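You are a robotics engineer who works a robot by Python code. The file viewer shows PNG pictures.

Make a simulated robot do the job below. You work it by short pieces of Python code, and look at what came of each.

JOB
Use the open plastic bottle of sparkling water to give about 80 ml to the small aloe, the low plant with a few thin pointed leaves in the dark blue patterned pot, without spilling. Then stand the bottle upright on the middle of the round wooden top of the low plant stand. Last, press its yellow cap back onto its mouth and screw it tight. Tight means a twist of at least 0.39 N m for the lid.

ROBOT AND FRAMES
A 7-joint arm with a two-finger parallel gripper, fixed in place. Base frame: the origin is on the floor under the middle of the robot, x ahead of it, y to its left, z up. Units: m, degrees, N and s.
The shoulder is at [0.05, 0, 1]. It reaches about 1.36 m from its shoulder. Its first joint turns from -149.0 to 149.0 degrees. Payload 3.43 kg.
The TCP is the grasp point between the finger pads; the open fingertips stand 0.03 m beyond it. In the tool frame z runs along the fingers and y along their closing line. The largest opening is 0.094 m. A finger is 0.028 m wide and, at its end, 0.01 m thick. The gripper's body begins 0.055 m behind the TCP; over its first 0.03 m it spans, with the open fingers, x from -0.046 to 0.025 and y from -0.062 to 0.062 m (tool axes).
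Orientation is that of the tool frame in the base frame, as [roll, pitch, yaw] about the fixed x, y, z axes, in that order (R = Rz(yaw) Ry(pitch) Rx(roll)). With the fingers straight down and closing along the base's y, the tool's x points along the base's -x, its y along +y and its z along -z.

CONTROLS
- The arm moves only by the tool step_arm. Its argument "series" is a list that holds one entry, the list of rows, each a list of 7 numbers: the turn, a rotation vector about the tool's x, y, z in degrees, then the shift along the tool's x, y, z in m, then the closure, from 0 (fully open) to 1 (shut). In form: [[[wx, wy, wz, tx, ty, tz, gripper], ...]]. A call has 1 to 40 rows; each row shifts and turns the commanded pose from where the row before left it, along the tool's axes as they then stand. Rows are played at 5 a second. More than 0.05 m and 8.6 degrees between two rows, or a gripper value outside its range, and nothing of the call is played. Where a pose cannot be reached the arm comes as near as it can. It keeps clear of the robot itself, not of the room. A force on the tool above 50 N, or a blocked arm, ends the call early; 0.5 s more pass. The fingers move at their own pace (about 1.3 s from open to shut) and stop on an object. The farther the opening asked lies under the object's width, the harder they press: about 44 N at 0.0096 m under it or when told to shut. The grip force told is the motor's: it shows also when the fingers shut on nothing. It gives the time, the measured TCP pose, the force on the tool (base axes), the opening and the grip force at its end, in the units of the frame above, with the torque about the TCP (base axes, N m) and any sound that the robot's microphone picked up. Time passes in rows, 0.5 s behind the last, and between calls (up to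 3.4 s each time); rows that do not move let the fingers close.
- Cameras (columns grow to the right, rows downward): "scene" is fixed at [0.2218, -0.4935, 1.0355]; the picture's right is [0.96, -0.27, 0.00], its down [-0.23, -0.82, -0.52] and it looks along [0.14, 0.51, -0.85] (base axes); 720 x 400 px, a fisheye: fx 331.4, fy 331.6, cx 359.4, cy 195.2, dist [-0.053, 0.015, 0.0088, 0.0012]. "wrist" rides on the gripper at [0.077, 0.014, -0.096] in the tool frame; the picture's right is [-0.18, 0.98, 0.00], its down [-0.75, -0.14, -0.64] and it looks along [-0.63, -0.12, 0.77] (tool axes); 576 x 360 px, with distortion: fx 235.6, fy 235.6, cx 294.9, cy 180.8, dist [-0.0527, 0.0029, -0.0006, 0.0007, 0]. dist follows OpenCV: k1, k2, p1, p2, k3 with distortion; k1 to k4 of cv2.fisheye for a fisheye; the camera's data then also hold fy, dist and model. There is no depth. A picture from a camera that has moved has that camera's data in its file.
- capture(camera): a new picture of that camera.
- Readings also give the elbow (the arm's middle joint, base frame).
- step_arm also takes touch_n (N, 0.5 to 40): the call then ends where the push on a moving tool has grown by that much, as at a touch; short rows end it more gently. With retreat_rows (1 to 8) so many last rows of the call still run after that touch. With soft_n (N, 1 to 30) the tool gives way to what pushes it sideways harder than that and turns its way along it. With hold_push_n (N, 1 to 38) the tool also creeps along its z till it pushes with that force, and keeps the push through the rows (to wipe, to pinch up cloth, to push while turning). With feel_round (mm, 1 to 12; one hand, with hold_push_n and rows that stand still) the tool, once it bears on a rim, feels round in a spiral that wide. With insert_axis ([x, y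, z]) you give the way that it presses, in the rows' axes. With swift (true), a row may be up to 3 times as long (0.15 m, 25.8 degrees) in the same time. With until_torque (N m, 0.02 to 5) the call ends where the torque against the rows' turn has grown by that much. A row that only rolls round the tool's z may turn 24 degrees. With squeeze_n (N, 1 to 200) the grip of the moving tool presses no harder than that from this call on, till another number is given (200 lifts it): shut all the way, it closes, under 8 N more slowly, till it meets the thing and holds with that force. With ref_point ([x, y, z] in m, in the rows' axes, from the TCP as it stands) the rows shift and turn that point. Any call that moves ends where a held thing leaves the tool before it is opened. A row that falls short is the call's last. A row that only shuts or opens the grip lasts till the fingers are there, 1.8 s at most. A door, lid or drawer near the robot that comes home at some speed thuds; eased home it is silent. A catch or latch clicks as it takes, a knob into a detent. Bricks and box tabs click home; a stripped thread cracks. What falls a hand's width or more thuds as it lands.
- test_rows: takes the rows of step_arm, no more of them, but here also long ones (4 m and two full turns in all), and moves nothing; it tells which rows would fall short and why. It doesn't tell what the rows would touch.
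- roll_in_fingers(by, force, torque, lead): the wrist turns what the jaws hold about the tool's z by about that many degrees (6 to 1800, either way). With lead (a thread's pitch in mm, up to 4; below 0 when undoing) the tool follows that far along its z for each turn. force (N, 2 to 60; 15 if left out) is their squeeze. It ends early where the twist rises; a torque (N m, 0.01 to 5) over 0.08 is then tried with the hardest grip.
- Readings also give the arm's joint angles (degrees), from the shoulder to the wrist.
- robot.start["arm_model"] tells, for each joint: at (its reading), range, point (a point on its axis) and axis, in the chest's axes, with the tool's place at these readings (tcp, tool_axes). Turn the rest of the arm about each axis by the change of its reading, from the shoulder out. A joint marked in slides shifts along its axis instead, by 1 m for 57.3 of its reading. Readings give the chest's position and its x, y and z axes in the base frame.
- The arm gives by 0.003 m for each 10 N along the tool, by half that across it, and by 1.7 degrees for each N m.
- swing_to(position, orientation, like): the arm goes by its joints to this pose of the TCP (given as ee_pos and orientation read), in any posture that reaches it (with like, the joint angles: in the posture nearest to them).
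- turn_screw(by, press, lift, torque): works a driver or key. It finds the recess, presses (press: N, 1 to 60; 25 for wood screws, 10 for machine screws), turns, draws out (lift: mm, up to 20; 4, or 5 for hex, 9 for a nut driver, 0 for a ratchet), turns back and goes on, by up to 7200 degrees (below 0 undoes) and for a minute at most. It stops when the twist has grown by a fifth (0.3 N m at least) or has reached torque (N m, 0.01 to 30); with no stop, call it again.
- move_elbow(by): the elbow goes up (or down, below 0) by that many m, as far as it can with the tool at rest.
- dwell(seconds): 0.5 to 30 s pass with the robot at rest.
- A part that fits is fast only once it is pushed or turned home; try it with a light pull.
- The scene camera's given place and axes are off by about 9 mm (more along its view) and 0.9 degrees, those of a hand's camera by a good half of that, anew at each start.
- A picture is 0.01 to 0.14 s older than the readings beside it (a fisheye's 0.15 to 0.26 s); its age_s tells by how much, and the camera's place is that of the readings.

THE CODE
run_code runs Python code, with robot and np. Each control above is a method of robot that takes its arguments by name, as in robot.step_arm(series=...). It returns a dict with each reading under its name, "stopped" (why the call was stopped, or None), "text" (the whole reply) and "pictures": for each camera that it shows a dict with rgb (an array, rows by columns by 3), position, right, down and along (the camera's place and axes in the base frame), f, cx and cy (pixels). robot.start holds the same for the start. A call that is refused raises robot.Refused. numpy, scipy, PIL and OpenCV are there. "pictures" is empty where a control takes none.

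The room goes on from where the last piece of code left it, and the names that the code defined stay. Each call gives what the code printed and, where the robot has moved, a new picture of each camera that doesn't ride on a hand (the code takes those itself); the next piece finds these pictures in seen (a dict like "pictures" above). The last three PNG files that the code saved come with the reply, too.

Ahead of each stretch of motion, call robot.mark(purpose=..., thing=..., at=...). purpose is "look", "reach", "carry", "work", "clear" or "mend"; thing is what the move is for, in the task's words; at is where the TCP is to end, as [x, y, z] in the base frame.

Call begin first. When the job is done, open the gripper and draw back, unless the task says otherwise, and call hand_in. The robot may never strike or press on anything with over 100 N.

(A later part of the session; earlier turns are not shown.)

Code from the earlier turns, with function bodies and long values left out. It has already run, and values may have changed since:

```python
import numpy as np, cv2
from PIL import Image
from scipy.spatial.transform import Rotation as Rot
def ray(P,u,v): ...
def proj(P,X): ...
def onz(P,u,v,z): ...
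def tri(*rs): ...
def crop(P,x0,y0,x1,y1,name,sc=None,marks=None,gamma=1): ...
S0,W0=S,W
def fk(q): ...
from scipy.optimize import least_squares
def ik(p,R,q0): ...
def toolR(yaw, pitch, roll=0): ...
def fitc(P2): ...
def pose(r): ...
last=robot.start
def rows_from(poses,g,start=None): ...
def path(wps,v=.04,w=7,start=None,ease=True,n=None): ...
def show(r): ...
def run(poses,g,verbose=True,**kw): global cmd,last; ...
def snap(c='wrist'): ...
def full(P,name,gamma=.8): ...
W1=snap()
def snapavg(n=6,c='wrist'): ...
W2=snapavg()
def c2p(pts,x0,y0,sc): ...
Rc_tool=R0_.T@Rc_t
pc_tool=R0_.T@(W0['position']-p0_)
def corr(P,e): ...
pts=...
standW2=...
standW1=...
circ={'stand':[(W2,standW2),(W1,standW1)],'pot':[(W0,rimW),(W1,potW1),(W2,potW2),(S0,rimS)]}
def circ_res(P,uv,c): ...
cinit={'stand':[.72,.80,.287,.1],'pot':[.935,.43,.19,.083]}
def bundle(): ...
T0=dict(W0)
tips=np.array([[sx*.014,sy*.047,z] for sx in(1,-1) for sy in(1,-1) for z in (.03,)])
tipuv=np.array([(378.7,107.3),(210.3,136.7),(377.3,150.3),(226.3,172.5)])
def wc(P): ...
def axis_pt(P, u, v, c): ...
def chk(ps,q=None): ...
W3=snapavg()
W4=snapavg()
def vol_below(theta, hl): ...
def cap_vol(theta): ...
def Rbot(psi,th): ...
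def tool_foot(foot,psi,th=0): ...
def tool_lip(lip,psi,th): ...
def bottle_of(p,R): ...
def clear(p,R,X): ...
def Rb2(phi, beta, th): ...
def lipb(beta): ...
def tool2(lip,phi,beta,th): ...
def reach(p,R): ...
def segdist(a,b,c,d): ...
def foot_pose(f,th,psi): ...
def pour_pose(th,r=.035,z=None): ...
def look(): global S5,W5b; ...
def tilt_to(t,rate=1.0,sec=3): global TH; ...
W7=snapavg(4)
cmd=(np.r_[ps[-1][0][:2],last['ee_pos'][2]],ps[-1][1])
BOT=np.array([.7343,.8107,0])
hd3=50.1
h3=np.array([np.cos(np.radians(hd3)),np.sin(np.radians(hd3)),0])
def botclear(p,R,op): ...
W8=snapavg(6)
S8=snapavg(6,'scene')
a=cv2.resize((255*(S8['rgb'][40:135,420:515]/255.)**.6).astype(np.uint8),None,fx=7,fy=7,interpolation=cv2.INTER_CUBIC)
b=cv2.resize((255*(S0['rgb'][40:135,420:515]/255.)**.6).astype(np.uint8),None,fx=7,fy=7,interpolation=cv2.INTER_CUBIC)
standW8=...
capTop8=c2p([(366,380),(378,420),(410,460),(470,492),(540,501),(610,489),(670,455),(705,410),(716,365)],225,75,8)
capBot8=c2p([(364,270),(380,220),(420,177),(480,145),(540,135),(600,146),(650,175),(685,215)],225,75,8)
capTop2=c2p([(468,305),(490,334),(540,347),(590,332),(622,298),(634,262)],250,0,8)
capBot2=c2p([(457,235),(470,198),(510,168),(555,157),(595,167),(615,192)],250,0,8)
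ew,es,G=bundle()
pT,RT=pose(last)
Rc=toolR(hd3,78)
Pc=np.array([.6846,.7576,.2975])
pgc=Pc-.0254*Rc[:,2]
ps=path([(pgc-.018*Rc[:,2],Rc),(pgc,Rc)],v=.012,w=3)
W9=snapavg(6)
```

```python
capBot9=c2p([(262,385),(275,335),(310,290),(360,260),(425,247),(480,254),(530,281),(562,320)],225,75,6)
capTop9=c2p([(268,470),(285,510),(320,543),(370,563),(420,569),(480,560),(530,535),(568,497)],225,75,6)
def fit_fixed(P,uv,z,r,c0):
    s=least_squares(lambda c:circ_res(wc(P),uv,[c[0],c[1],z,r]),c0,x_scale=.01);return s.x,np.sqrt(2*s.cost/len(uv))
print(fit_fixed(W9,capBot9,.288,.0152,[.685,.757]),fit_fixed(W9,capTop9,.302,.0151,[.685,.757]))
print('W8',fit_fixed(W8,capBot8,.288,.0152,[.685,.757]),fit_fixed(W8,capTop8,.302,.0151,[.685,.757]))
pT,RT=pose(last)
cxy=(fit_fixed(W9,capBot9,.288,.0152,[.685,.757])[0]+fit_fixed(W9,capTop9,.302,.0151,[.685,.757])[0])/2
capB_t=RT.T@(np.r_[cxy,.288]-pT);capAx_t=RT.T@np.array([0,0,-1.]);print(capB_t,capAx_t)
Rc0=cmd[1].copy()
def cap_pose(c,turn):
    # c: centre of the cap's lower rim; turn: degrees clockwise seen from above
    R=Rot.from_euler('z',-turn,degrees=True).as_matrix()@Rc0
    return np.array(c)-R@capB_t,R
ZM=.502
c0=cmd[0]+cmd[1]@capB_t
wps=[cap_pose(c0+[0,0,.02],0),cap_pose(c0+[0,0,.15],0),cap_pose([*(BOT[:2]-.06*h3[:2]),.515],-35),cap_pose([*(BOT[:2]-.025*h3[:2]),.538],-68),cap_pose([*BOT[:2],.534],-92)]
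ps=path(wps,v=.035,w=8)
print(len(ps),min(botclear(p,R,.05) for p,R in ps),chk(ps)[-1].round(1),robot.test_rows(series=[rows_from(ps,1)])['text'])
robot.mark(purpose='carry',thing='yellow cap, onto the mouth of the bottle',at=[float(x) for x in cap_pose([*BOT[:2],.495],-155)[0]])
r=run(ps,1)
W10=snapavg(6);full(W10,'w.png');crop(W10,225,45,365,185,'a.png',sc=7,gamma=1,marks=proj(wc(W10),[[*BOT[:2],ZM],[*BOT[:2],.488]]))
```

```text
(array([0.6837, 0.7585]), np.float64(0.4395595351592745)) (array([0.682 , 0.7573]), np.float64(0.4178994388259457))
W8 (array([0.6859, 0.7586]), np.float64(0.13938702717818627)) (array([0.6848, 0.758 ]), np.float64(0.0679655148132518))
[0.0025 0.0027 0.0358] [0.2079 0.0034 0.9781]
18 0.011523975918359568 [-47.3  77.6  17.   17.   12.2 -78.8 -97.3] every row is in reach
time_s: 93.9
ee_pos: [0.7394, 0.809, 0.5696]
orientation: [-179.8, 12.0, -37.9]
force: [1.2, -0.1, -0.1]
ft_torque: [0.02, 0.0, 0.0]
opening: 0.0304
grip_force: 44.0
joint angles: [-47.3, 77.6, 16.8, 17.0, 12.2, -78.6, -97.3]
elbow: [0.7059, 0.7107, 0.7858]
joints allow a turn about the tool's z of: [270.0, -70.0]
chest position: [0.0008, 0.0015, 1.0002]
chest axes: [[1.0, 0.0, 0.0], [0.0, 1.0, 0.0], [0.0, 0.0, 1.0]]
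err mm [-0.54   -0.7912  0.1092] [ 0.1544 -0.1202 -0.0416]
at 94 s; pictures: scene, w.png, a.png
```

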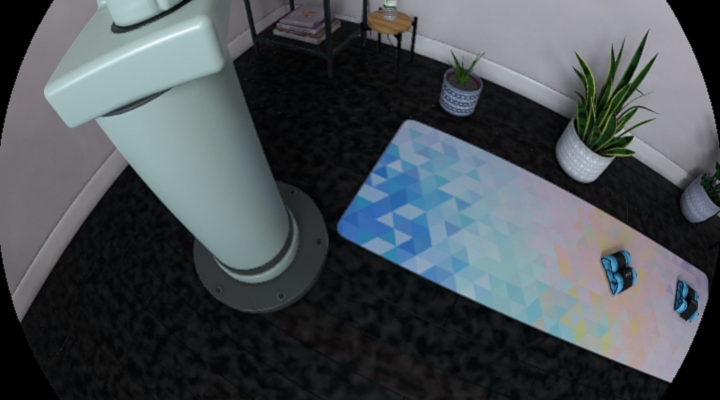

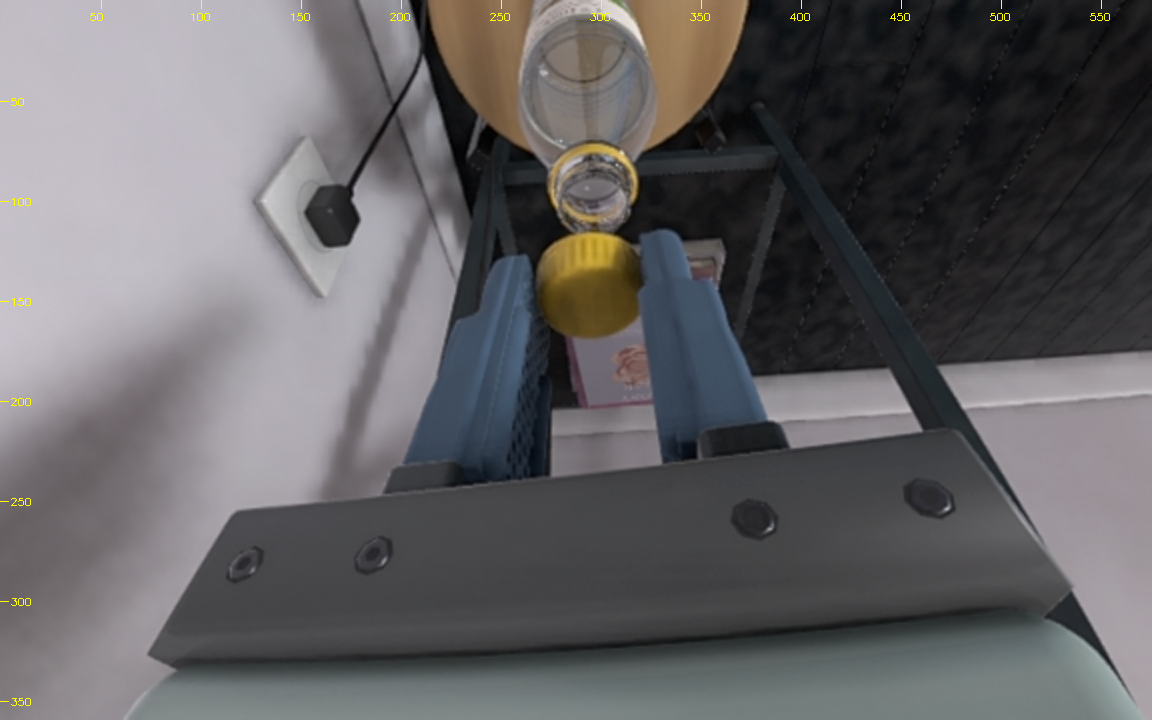

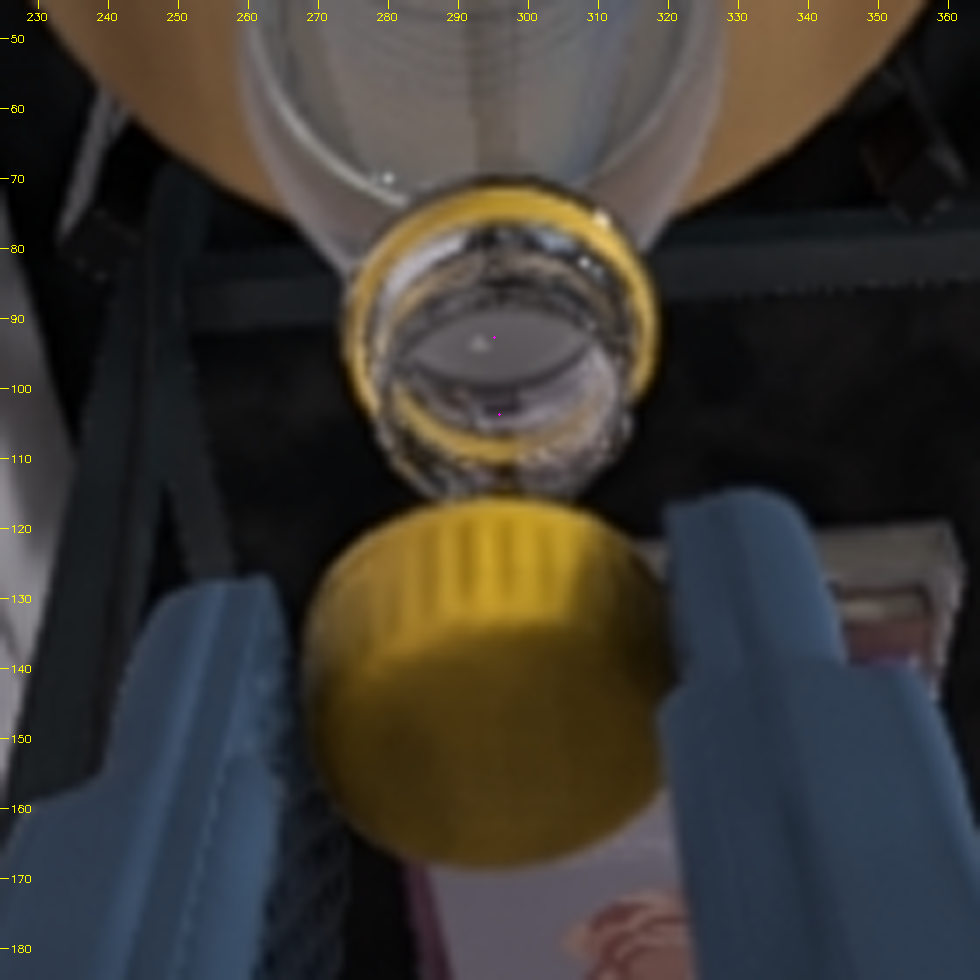

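```python
def tool_of(P):
    Rm=np.array([P['right'],P['down'],P['along']]).T;R=Rm@Rc_tool.T
    return np.array(P['position'])-R@pc_tool,R
for P in(W4,W7,W8,W9,W10):
    p,R=tool_of(P);print(p,Rot.from_matrix(R).as_euler('xyz',degrees=True))
p9,R9=tool_of(W9);print('cap in tool',R9.T@(np.r_[cxy,.288]-p9))
def yellow_edge(P,box,thr=60,sc=8):
    x0,y0,x1,y1=box
    im=cv2.resize(P['rgb'][y0:y1,x0:x1],None,fx=sc,fy=sc,interpolation=cv2.INTER_CUBIC).astype(float)
    return (im[...,0]+im[...,1])/2-im[...,2]
ring10=c2p([(348,345),(356,290),(385,240),(435,203),(500,187),(560,193),(610,222),(645,270),(656,320),(650,365)],225,45,7)
mouth10=c2p([(378,420),(395,462),(430,495),(580,492),(615,460),(633,415)],225,45,7)
for z in(.484,.487,.49,.493): print(z,fitc([onz(wc(W10),*p,z) for p in ring10]))
for z in(.499,.502,.505): print(z,fitc([onz(wc(W10),*p,z) for p in mouth10]))
p10,R10=tool_of(W10)
capBot10=c2p([(305,665),(318,605),(360,545),(420,510),(490,497),(560,507),(620,540),(660,590)],225,45,7)
capTop10=c2p([(310,745),(335,800),(385,845),(440,865),(500,869),(570,855),(625,825),(660,790)],225,45,7)
zc=(p10+R10@R9.T@(np.r_[cxy,.288]-p9))[2];print(zc)
print(fit_fixed(W10,capBot10,zc,.0152,BOT[:2]),fit_fixed(W10,capTop10,zc+.014,.0151,BOT[:2]))
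print('fingers',proj(corr(T0,ew),[[.014,.0152,.03],[.014,-.0152,.03],[-.014,-.0152,.03],[0,0,.0358]]),'obs (319.7,116.7),(263,127.3),(274,164)')
```

```text
[0.7425 0.8177 0.3889] [-179.4048   70.2161 -129.889 ]
[0.7327 0.81   0.3966] [-179.2535   69.9933 -129.5449]
[0.6747 0.748  0.3595] [ 179.9994   14.728  -129.9519]
[0.6813 0.7549 0.3211] [-179.776    12.1    -130.0302]
[0.7392 0.8102 0.5691] [-179.7335   11.9943  -37.7484]
cap in tool [0.0037 0.0009 0.0331]
0.484 (array([0.732 , 0.8117]), np.float64(0.016408948529240755), np.float64(0.00010441193544068964))
0.487 (array([0.7333, 0.8104]), np.float64(0.01610134129786958), np.float64(0.00010245459696045946))
0.49 (array([0.7346, 0.8091]), np.float64(0.015793734066554564), np.float64(0.0001004972584801563))
0.493 (array([0.7359, 0.8079]), np.float64(0.015486126835256032), np.float64(9.853991999983739e-05))
0.499 (array([0.7328, 0.8112]), np.float64(0.012906933982253241), np.float64(3.137742591182484e-05))
0.502 (array([0.7342, 0.8098]), np.float64(0.012639951962076802), np.float64(3.0728378774171846e-05))
0.505 (array([0.7357, 0.8084]), np.float64(0.012372969941968293), np.float64(3.007933163640646e-05))
0.5360326636034903
(array([0.7357, 0.8125]), np.float64(0.4319998632255414)) (array([0.7372, 0.8103]), np.float64(0.43672872953758163))
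fingers [[316.601  117.8261]
 [263.2649 127.1653]
 [274.9521 166.4194]
 [294.2462 139.0063]] obs (319.7,116.7),(263,127.3),(274,164)
at 94 s; pictures: none, as the robot has not moved
```

```python
def fit_cap(P,bot,top,x0,r=.0152,hh=None):
    def f(x):
        H=x[3] if hh is None else hh
        return np.r_[circ_res(wc(P),bot,[x[0],x[1],x[2],r]),circ_res(wc(P),top,[x[0],x[1],x[2]+H,r-.0001]),(x[3]-.014)*10]
    s=least_squares(f,np.r_[x0,.014],x_scale=.01);return s.x,np.sqrt(2*s.cost/(len(bot)+len(top)))
print('W8',fit_cap(W8,capBot8,capTop8,[.685,.757,.288]))
x9,e=fit_cap(W9,capBot9,capTop9,[.685,.757,.288]);print('W9',x9,e,R9.T@(x9[:3]-p9))
x10,e=fit_cap(W10,capBot10,capTop10,[.735,.81,.534]);print('W10',x10,e,R10.T@(x10[:3]-p10))
for z in(.486,.488,.49):
    c=fitc([onz(wc(W10),*p,z) for p in ring10])[0];d=np.r_[x10[:2]-c,0];print(z,'cap-ring mm',d*1000,'along h',d@h3*1000,'left',np.cross(h3,d)[2]*1000)
print(wc(W10)['position'])
ring3=c2p([(385,750),(410,785),(460,803),(520,805),(590,790),(650,760),(675,725)],255,130,9)
print(fit_fixed(W3,ring3,.490,.0155,[.743,.82]))
for z in(.488,.49,.492): print(z,fitc([onz(wc(W3),*p,z) for p in ring3]))
```

```text
W8 (array([0.6848, 0.7578, 0.29  , 0.012 ]), np.float64(0.16406140112876577))
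W9 [0.6833 0.7583 0.2886 0.012 ] 0.36211076915564444 [0.0029 0.0008 0.0326]
W10 [0.7361 0.8118 0.5372 0.0113] 0.37764908676187364 [0.0033 0.0008 0.0319]
0.486 cap-ring mm [3.2688 0.9576 0.    ] along h 2.831444551944896 left -1.8934619530435561
0.488 cap-ring mm [2.4103 1.7928 0.    ] along h 2.9214865361666535 left -0.6991377122831347
0.49 cap-ring mm [1.5519 2.628  0.    ] along h 3.0115285203883326 left 0.4951865284817073
[0.8007 0.7448 0.644 ]
(array([0.7433, 0.8204]), np.float64(0.23059040514931065))
0.488 (array([0.74 , 0.817]), np.float64(0.015125937617646232), np.float64(0.0003143225512447962))
0.49 (array([0.7431, 0.8202]), np.float64(0.015460638182686665), np.float64(0.00032127775218254685))
0.492 (array([0.7462, 0.8234]), np.float64(0.015795338747745868), np.float64(0.00032823295312016626))
at 94 s; pictures: none, as the robot has not moved
```

```python
capB_t=np.array([.003,0,.0335]);BXY=np.array([.7342,.8105])
def cone(c0,c1,t0,t1,n,ease=True):
    wt=np.ones(n)
    if ease and n>=4: wt[0]=wt[-1]=.5
    s=np.cumsum(wt)/wt.sum()
    return [cap_pose(np.array(c0)+(np.array(c1)-c0)*x,t0+(t1-t0)*x) for x in s]
cnow=cmd[0]+cmd[1]@capB_t;print(cnow)
ps=cone(cnow,[*BXY,.514],-92,-158,9)
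print(chk(ps)[-1].round(1),robot.test_rows(series=[rows_from(ps,1)])['text'])
r=run(ps,1)
W11=snapavg(6);full(W11,'w.png');crop(W11,225,55,365,185,'a.png',sc=7,gamma=.9,marks=proj(wc(W11),[[*BXY,.503],[*BXY,.489]]))
```

```text
[0.7368 0.8123 0.5361]
[ -49.    76.9   18.1   18.1    4.2  -88.1 -159.7] every row is in reach
time_s: 96.1
ee_pos: [0.7368, 0.8112, 0.548]
orientation: [179.9, 11.8, 28.0]
force: [0.6, -0.3, -0.1]
ft_torque: [0.01, 0.0, -0.02]
opening: 0.0304
grip_force: 44.1
joint angles: [-48.9, 76.9, 18.0, 18.2, 4.3, -88.0, -159.6]
elbow: [0.7113, 0.7588, 0.764]
joints allow a turn about the tool's z of: [330.0, -10.0]
chest position: [0.0008, 0.0015, 1.0002]
chest axes: [[1.0, 0.0, 0.0], [0.0, 1.0, 0.0], [0.0, 0.0, 1.0]]
err mm [-0.9555 -1.1985  0.6083] [ 0.0077 -0.2225 -0.0794]
at 96 s; pictures: scene, w.png, a.png
```

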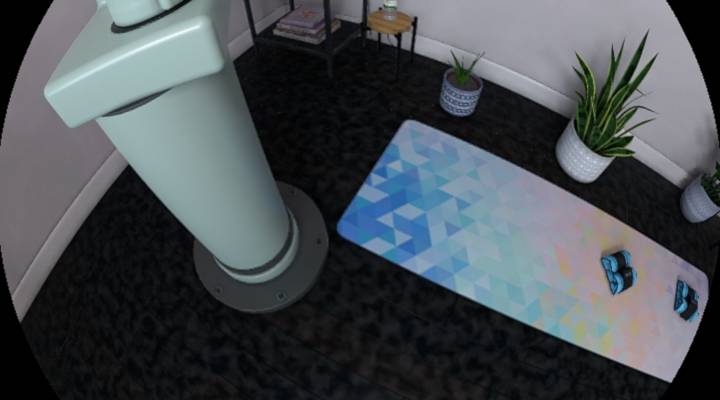

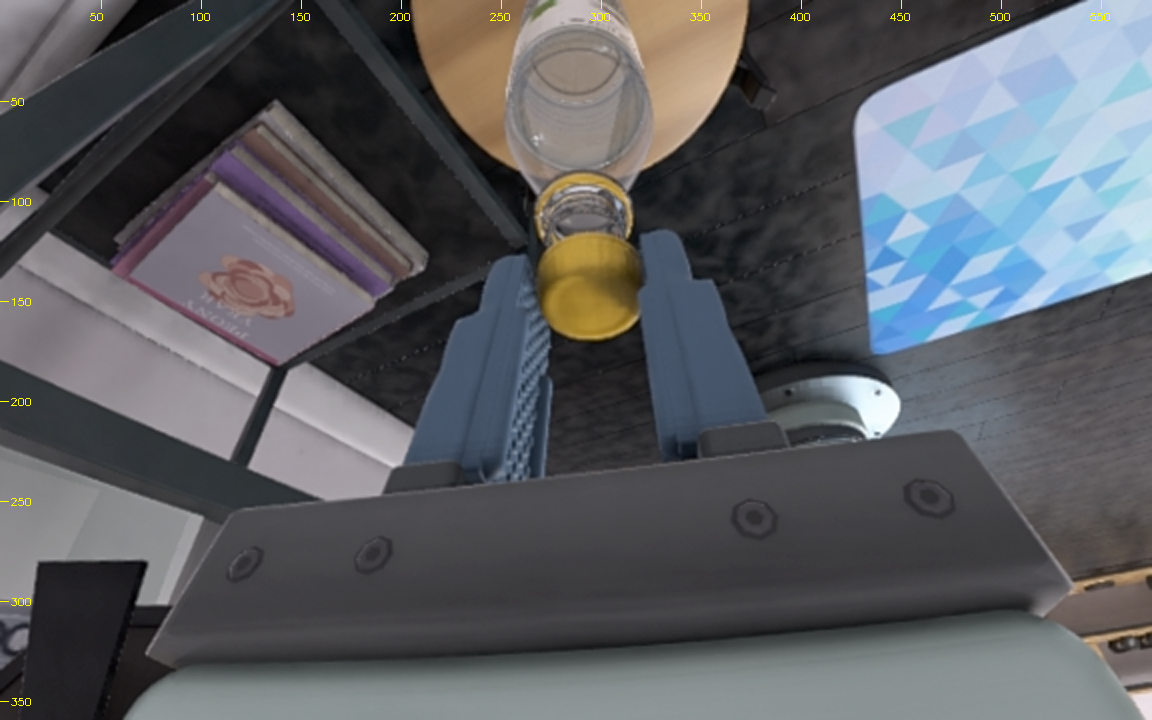

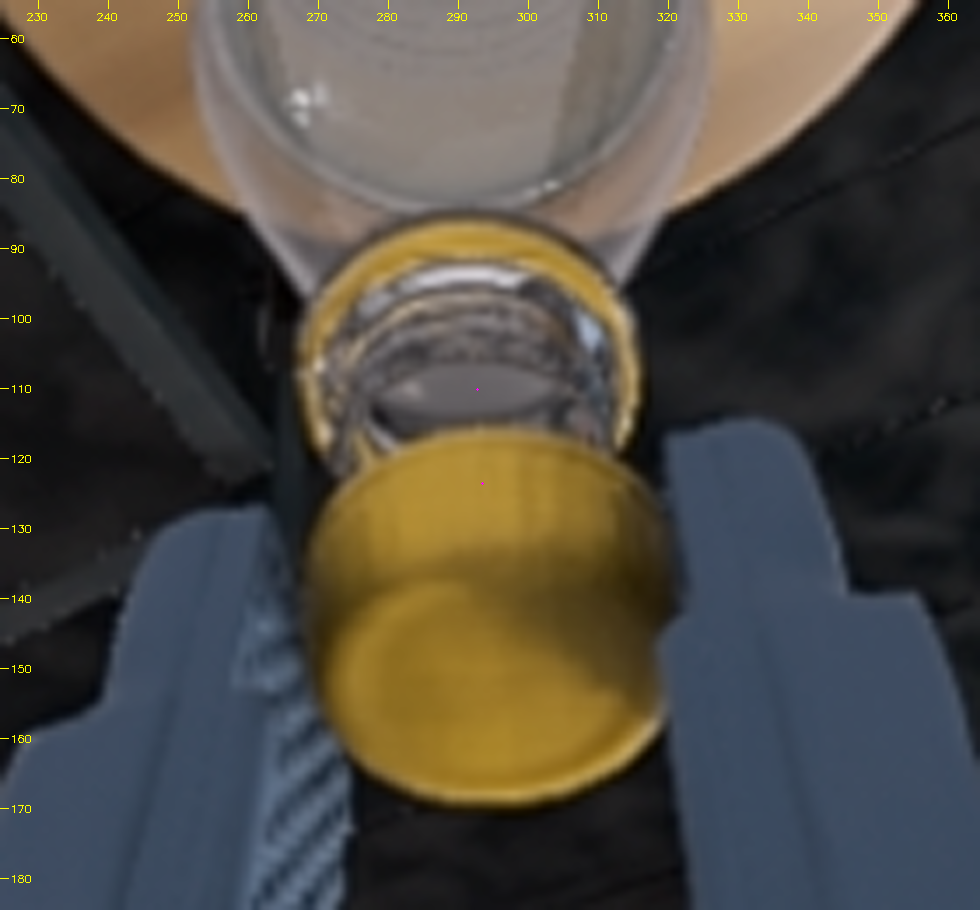

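```python
ring11=c2p([(301,385),(306,335),(335,280),(390,238),(465,219),(540,233),(600,278),(630,330),(639,385),(632,425),(310,425)],225,55,7)
capBot11=[(u,v) for u,v in capBot10];capTop11=capTop10
x11,e=fit_cap(W11,capBot11,capTop11,[.735,.81,.514]);print(x11,e, wc(W11)['position'])
for z in(.485,.487,.489,.491):
    c,rr_,_=fitc([onz(wc(W11),*p,z) for p in ring11]);d=np.r_[x11[:2]-c,0];c10,r10,_=fitc([onz(wc(W10),*p,z) for p in ring10])
    print(z,c,round(rr_,5),c10,round(r10,5),'cap-ring mm',d*1000,'along h',d@h3*1000,'left',np.cross(h3,d)[2]*1000)
p11,R11=tool_of(W11);print(p11,last['ee_pos'],cmd[0])
```

```text
[0.7325 0.8096 0.5134 0.0113] 0.37289012456196363 [0.82   0.8414 0.6202]
0.485 [0.7323 0.8105] 0.01631 [0.7324 0.8112] 0.01631 cap-ring mm [ 0.1776 -0.8762  0.    ] along h -0.5582923721914042 left -0.6983198850139267
0.487 [0.7336 0.8109] 0.01607 [0.7333 0.8104] 0.0161 cap-ring mm [-1.1187 -1.3339  0.    ] along h -1.7409349295197916 left 0.002580117684993226
0.489 [0.7349 0.8114] 0.01583 [0.7342 0.8096] 0.0159 cap-ring mm [-2.415  -1.7916  0.    ] along h -2.9235774868490125 left 0.7034801203807559
0.491 [0.7362 0.8119] 0.01559 [0.735  0.8087] 0.01569 cap-ring mm [-3.7113 -2.2493  0.    ] along h -4.106220044178119 left 1.4043801230760358
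[0.7352 0.8119 0.5454] [0.7368, 0.8112, 0.548] [0.7378 0.8124 0.5474]
at 96 s; pictures: none, as the robot has not moved
```

```python
AX=BXY+np.array([.0005,.0009]);TURN=-158
ps=[cap_pose([*AX,z],TURN) for z in(.509,.505,.502,.4995,.497,.4945,.492,.4895,.487)]
robot.mark(purpose='work',thing='press the yellow cap onto the mouth of the bottle',at=[float(x) for x in cap_pose([*AX,.492],TURN)[0]])
r=run(ps,1,touch_n=4)
def capnow(r=None):
    p,R=pose(r or last);return p+R@capB_t
print(capnow())
W12=snapavg(6);crop(W12,225,55,365,185,'a.png',sc=7,gamma=.9)
```

```text
time_s: 98.3
ee_pos: [0.739, 0.8134, 0.5283]
orientation: [179.9, 11.8, 27.9]
force: [0.0, 0.2, 0.4]
ft_torque: [-0.03, 0.0, 0.06]
opening: 0.0304
grip_force: 44.2
joint angles: [-48.9, 76.0, 18.2, 18.4, 4.3, -87.1, -159.6]
elbow: [0.7097, 0.7563, 0.7511]
joints allow a turn about the tool's z of: [330.0, -10.0]
chest position: [0.0008, 0.0015, 1.0002]
chest axes: [[1.0, 0.0, 0.0], [0.0, 1.0, 0.0], [0.0, 0.0, 1.0]]
stopped in row 8: the force on the tool changed by as much as was asked; the commanded pose now lies on the row's line, as far along as the tool got
err mm [0.7445 0.1015 7.9083] [ 0.0075 -0.2225 -0.1794]
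[0.7356 0.8115 0.4949]
at 98 s; pictures: scene, a.png
```

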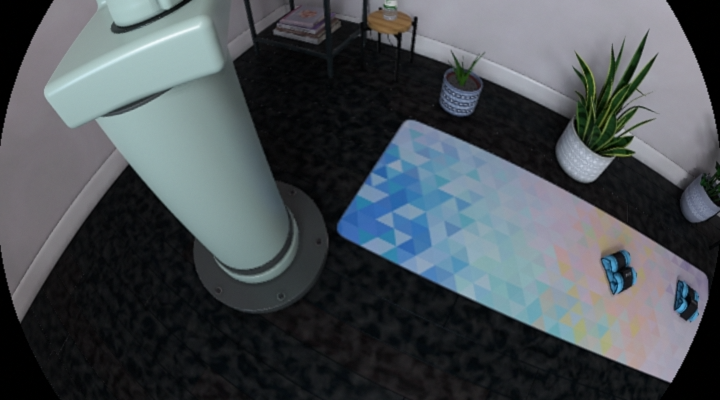

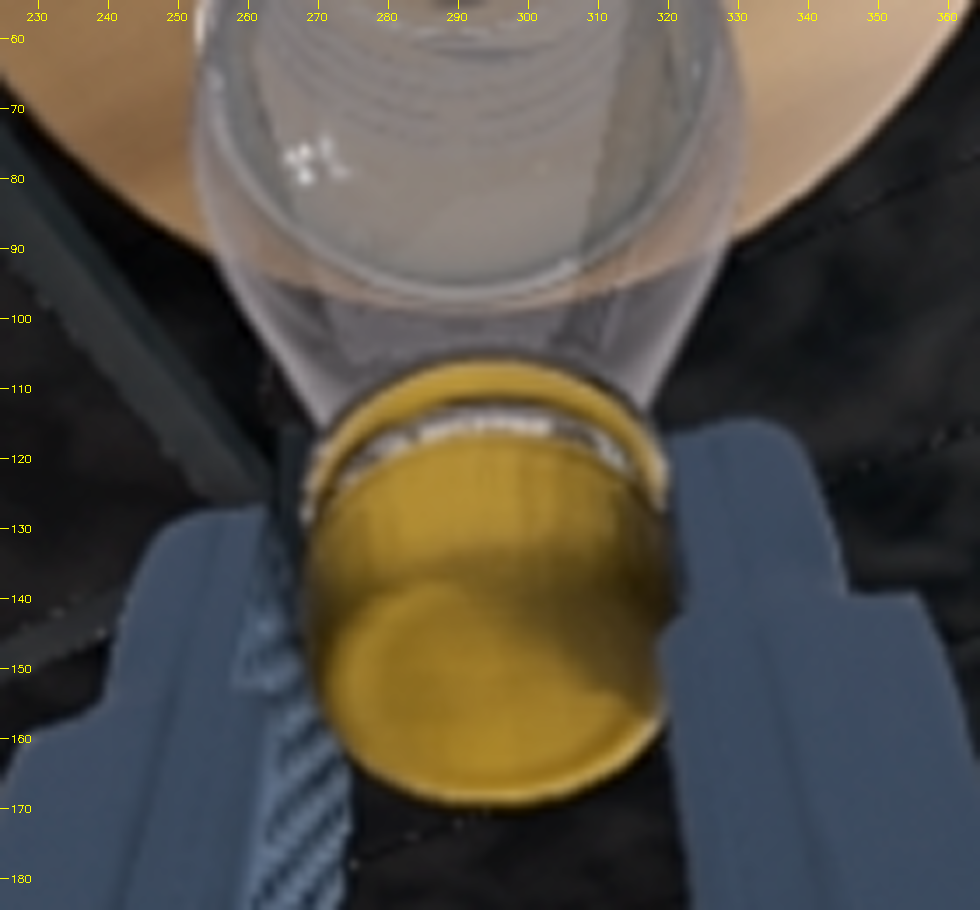

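```python
axv=Rc0.T@np.array([0,0,-1.]);ref=[float(x) for x in capB_t-.006*axv]
def turn_rows(steps,g=1.0): return [[*(float(x) for x in axv*s),0.,0.,0.,g] for s in steps]
def report(r):
    global last,cmd
    last=r;cmd=pose(r);show(r)
    p,R=pose(r);print('cap',capnow(r),'turn',-Rot.from_matrix(R@Rc0.T).as_euler('zyx',degrees=True))
robot.mark(purpose='work',thing='press the yellow cap on and screw it tight',at=[float(x) for x in cap_pose([*AX,.487],150)[0]])
r=robot.step_arm(series=[turn_rows([0,0,0,0,3,6]+[8]*17+[5])],hold_push_n=18,insert_axis=[float(x) for x in axv],ref_point=ref,until_torque=.2)
report(r)
W13=snapavg(4);full(W13,'w.png');crop(W13,225,55,365,185,'a.png',sc=7,gamma=.9)
```

```text
time_s: 103.4
ee_pos: [0.7328, 0.8079, 0.527]
orientation: [-179.2, 11.8, -121.5]
force: [-1.4, -1.4, 15.8]
ft_torque: [-0.22, -0.18, 0.02]
opening: 0.0303
grip_force: 43.9
joint angles: [-49.6, 74.7, 15.8, 16.0, 1.3, -62.8, -9.5]
elbow: [0.6469, 0.7026, 0.7475]
joints allow a turn about the tool's z of: [180.0, -160.0]
chest position: [0.0004, 0.0011, 1.0002]
chest axes: [[1.0, 0.0, 0.0004], [0.0, 1.0, 0.0004], [-0.0004, -0.0004, 1.0]]
cap [0.7352 0.811  0.4936] turn [-8.2322  0.5621  0.5804]
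at 103 s; pictures: scene, w.png, a.png
```

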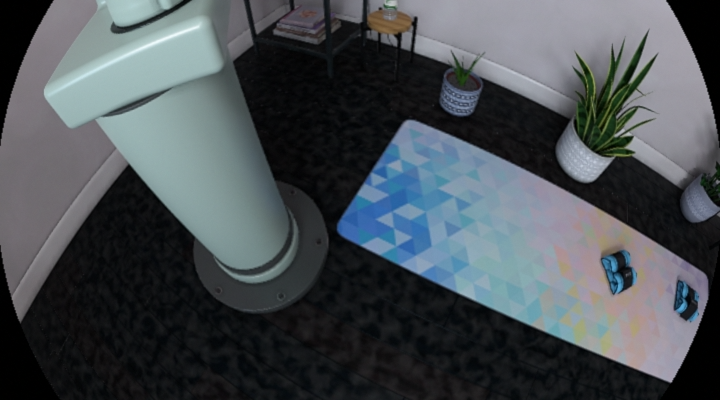

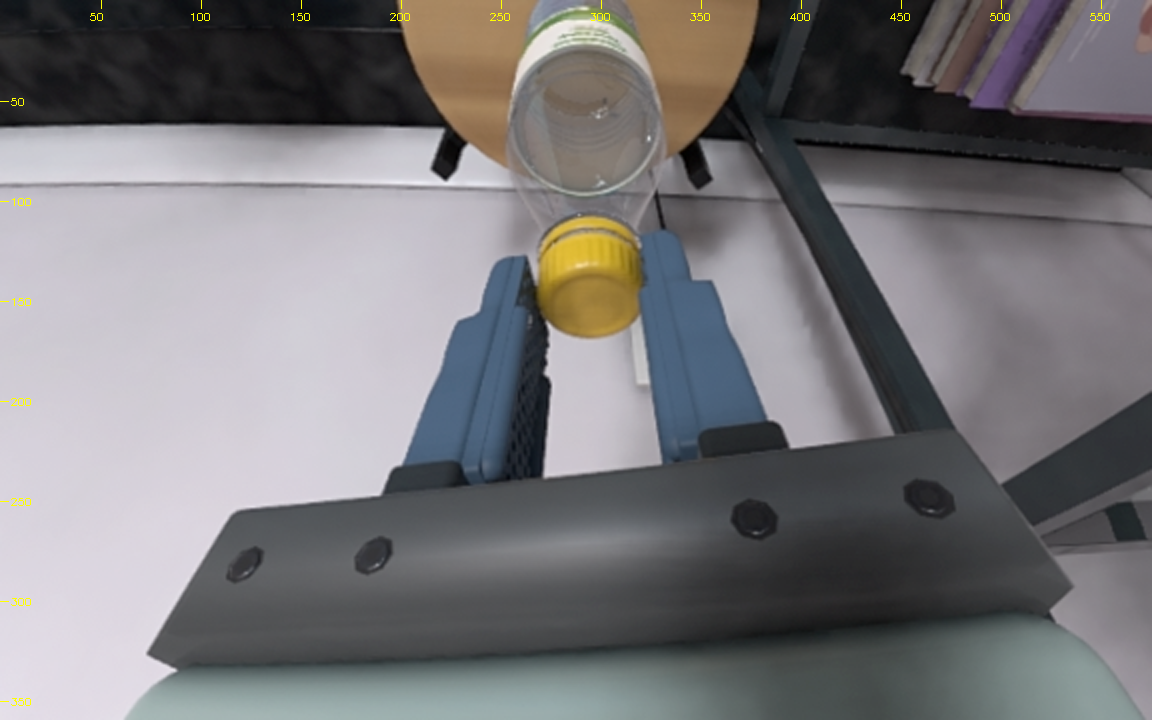

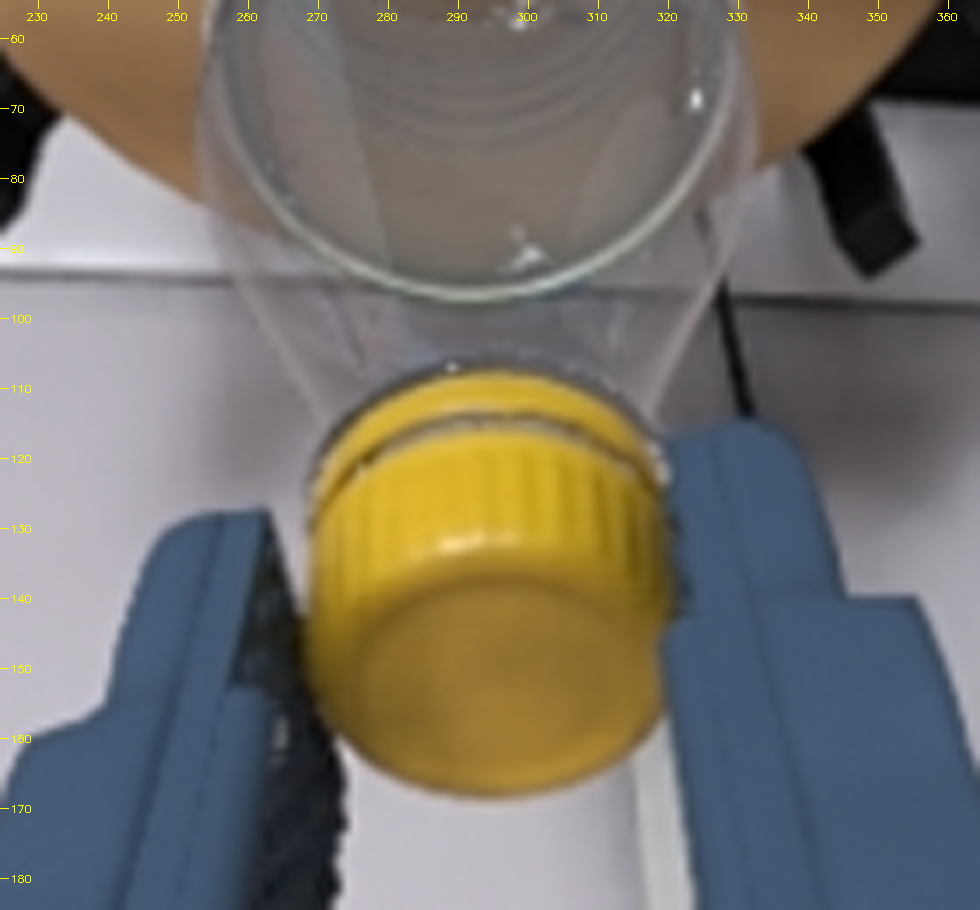

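```python
Rcmd=Rot.from_euler('z',8,degrees=True).as_matrix()@Rc0
def fix_row(wb,tb):
    # small correction given in base axes, about the cap; updates the screw axis in tool axes
    global Rcmd,axv
    w=Rcmd.T@np.array(wb,float);t=Rcmd.T@np.array(tb,float)
    Rcmd=Rcmd@Rot.from_rotvec(w,degrees=True).as_matrix();axv=Rcmd.T@np.array([0,0,-1.])
    return [[*map(float,w),*map(float,t),1.0]]
rows=fix_row([-.4,-.35,0],[-.0003,-.0003,0])
rows+=turn_rows([4,7]+[8]*10+[6]*6+[4]*9)
print(sum([4,7]+[8]*10+[6]*6+[4]*9))
r=robot.step_arm(series=[rows],hold_push_n=24,insert_axis=[float(x) for x in axv],ref_point=ref,until_torque=.2)
report(r)
W14=snapavg(4);full(W14,'w.png');crop(W14,225,55,365,185,'a.png',sc=7,gamma=.9)
S14=snapavg(4,'scene');crop(S14,340,0,440,90,'b.png',gamma=.7)
```

```text
163
time_s: 109.7
ee_pos: [0.736, 0.8159, 0.5261]
orientation: [-179.1, 12.0, 75.8]
force: [-0.9, 0.6, 23.8]
ft_torque: [-0.05, 0.13, 0.27]
opening: 0.0303
grip_force: 43.9
joint angles: [-50.7, 75.8, 18.3, 18.4, -4.3, -87.2, 155.5]
elbow: [0.6869, 0.7827, 0.7439]
joints allow a turn about the tool's z of: [10.0, -320.0]
chest position: [-0.0008, -0.001, 1.001]
chest axes: [[1.0, 0.0001, 0.0006], [-0.0001, 1.0, 0.0006], [-0.0006, -0.0006, 1.0]]
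cap [0.7345 0.8121 0.4927] turn [154.4887  -0.8531  -0.2174]
at 110 s; pictures: scene, w.png, a.png, b.png
```

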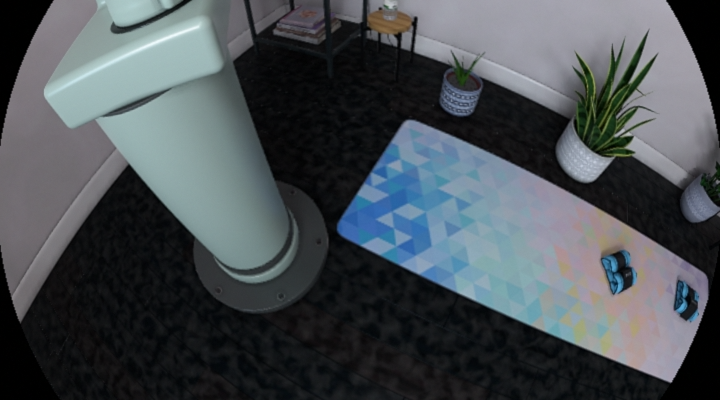

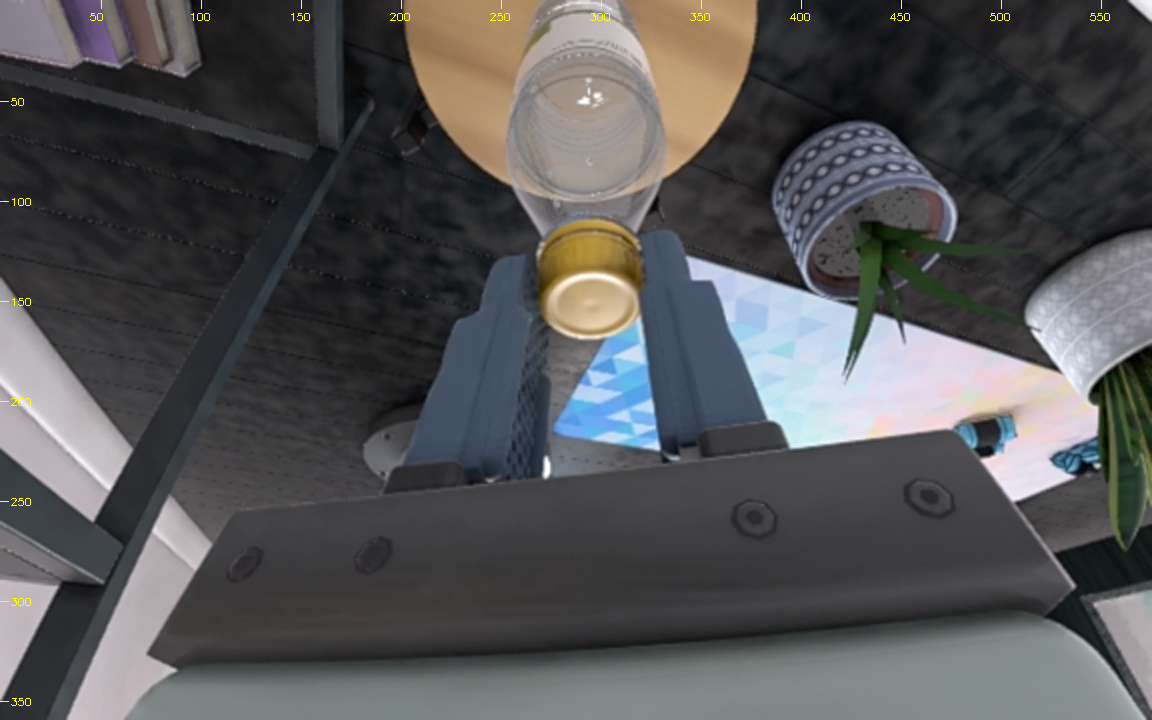

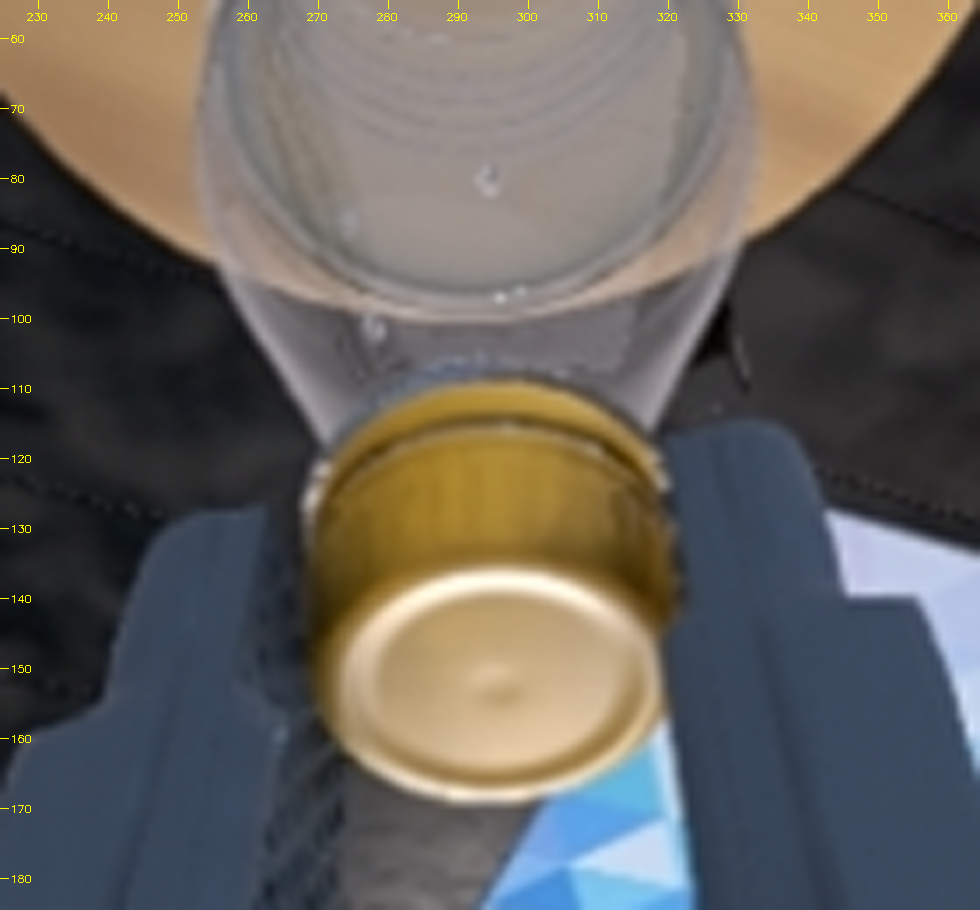

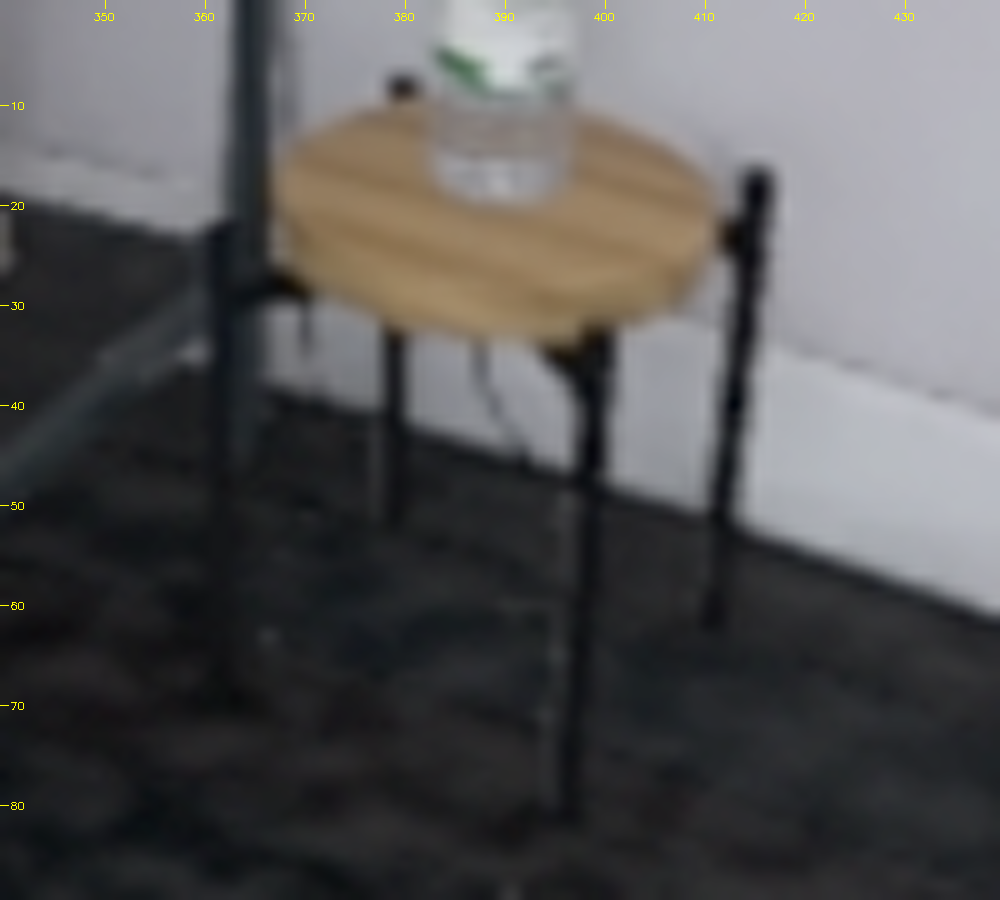

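```python
def unwrap(P,c,r=.0315,z0=.345,z1=.408):
    az=np.radians(np.arange(0,360,.3));zs=np.linspace(z1,z0,130)
    A,Z=np.meshgrid(az,zs);X=np.stack([c[0]+r*np.cos(A),c[1]+r*np.sin(A),Z],-1).reshape(-1,3)
    Q=wc(P);uv=proj(Q,X).reshape(*A.shape,2).astype(np.float32)
    im=cv2.remap(P['rgb'],uv[...,0],uv[...,1],cv2.INTER_CUBIC)
    n=np.c_[np.cos(A).ravel(),np.sin(A).ravel()];vis=((Q['position'][:2]-X[:,:2])*n).sum(1).reshape(A.shape)>0
    im[~vis]=(im[~vis]*.35).astype(np.uint8)
    for a in range(0,360,30): cv2.putText(im,str(a),(int(a/.3),10),0,.35,(255,0,255),1)
    return im
cB=[.734,.811]
Image.fromarray(np.vstack([unwrap(W7,[.7338,.811],z0=.354,z1=.417)]+[unwrap(P,cB) for P in(W10,W11,W12,W13,W14,S14)])).save('a.png')
print(last['ft_torque'],last['force'])
```

```text
[-0.05, 0.13, 0.27] [-0.9, 0.6, 23.8]
at 110 s; pictures: a.png
```

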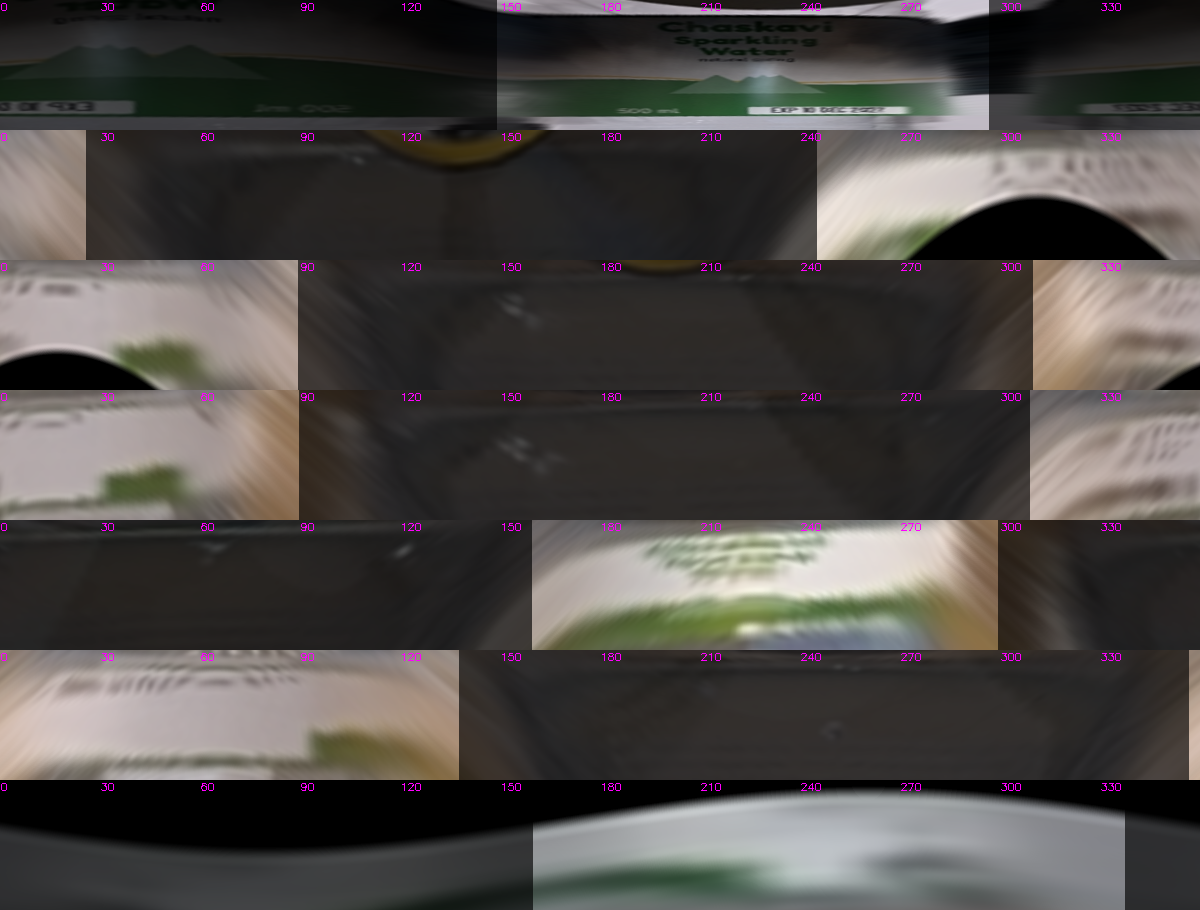

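```python
Rcmd=Rcmd@Rot.from_rotvec(axv*163,degrees=True).as_matrix()
print(np.degrees(Rot.from_matrix(pose(last)[1]@Rcmd.T).as_rotvec()))
r=robot.step_arm(series=[turn_rows([0]*7)],hold_push_n=38,insert_axis=[float(x) for x in axv])
report(r)
def cop(r):
    F=-np.array(r.get('mean force',r['force']));T=-np.array(r['ft_torque']);rr_=np.array(r['ee_pos'])-[.7345,.8115,.288]
    M=T+np.cross(rr_,F);N=-F[2]+3.4
    print('push',-F[2],'side',-F[:2],'twist about the bottle',-M[2],'centre of pressure mm',np.array([M[1],-M[0]])/N*1000)
cop(r)
W15=snapavg(4);crop(W15,225,55,365,185,'a.png',sc=7,gamma=.9)
```

```text
[-0.057   0.3992  0.5141]
time_s: 111.3
ee_pos: [0.7365, 0.8159, 0.5257]
orientation: [-179.2, 12.1, 75.8]
force: [-0.3, 0.9, 37.8]
mean force: [-0.74, -0.3, 35.7]
ft_torque: [-0.12, 0.16, 0.26]
opening: 0.0303
grip_force: 44.3
joint angles: [-50.8, 75.8, 18.3, 18.5, -4.4, -87.2, 155.6]
elbow: [0.6854, 0.7812, 0.7433]
joints allow a turn about the tool's z of: [10.0, -320.0]
chest position: [-0.001, -0.0013, 1.001]
chest axes: [[1.0, 0.0, 0.0009], [0.0, 1.0, 0.001], [-0.0009, -0.001, 1.0]]
cap [0.735  0.8121 0.4923] turn [154.4677  -0.7829  -0.0961]
push 35.7 side [-0.74 -0.3 ] twist about the bottle 0.262656 centre of pressure mm [2.2327 2.7721]
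at 111 s; pictures: scene, a.png
```

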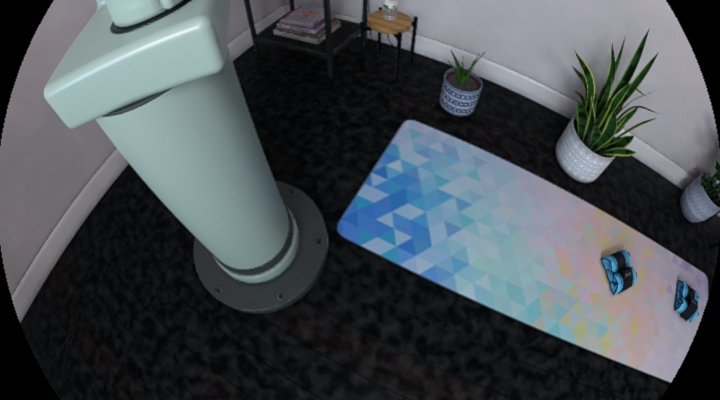

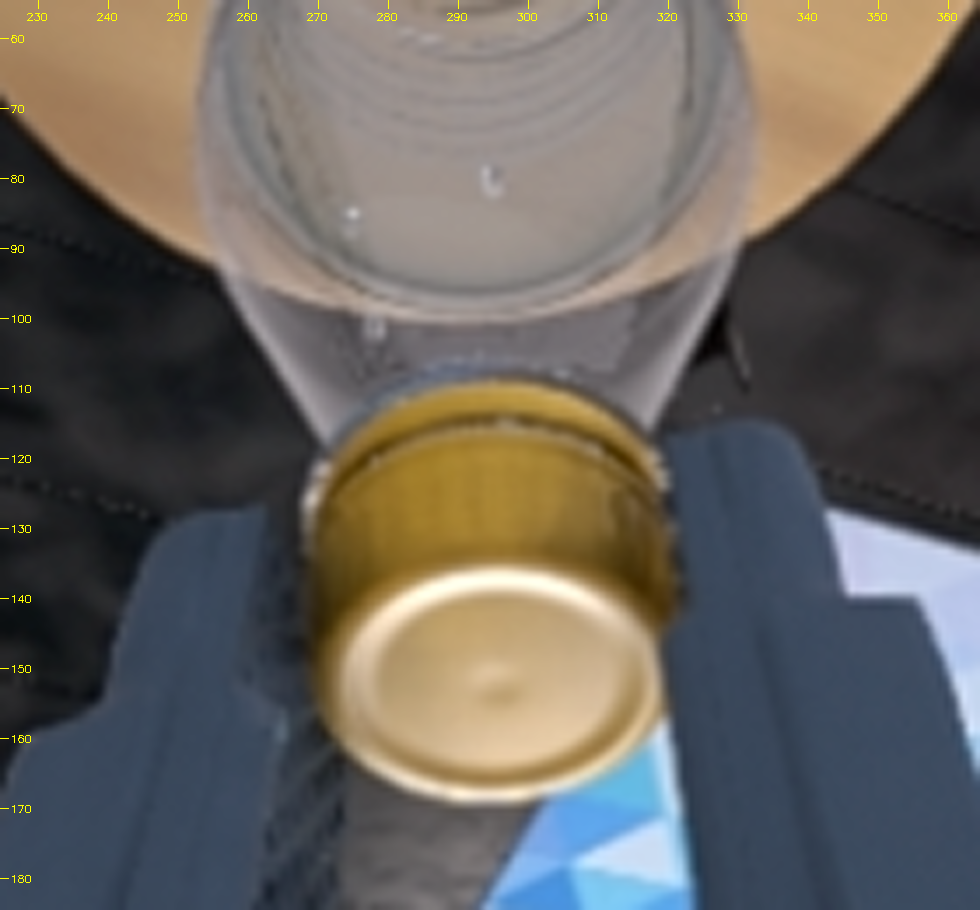

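```python
rows=[[0,0,0,*(float(x) for x in axv*.0009),1.0]]*2+turn_rows([1.5,2,2,2,2,2,1.5,0,0,0])
print(robot.test_rows(series=[rows])['text'])
r=robot.step_arm(series=[rows],ref_point=ref)
report(r);cop(r)
W16=snapavg(4);S16=snapavg(4,'scene');crop(W16,225,55,365,185,'a.png',sc=7,gamma=.9)
Image.fromarray(np.vstack([unwrap(P,cB) for P in(W14,W15,W16,S14,S16)])).save('b.png')
```

```text
every row is in reach
time_s: 113.8
ee_pos: [0.7363, 0.8152, 0.5257]
orientation: [-179.5, 12.0, 62.9]
force: [1.1, 1.3, 41.4]
mean force: [0.3, 1.3, 41.2]
ft_torque: [-0.12, 0.1, 0.34]
opening: 0.0303
grip_force: 44.2
joint angles: [-50.2, 75.8, 18.3, 18.5, -2.1, -87.6, 167.7]
elbow: [0.6981, 0.7754, 0.7435]
joints allow a turn about the tool's z of: [0.0, -340.0]
chest position: [-0.0011, -0.0014, 1.001]
chest axes: [[1.0, 0.0, 0.001], [0.0, 1.0, 0.0011], [-0.001, -0.0011, 1.0]]
cap [0.7342 0.8117 0.4923] turn [167.3048  -0.4352  -0.2232]
push 41.2 side [0.3 1.3] twist about the bottle 0.3412299999999999 centre of pressure mm [-2.1783 -6.2011]
at 114 s; pictures: scene, a.png, b.png
```

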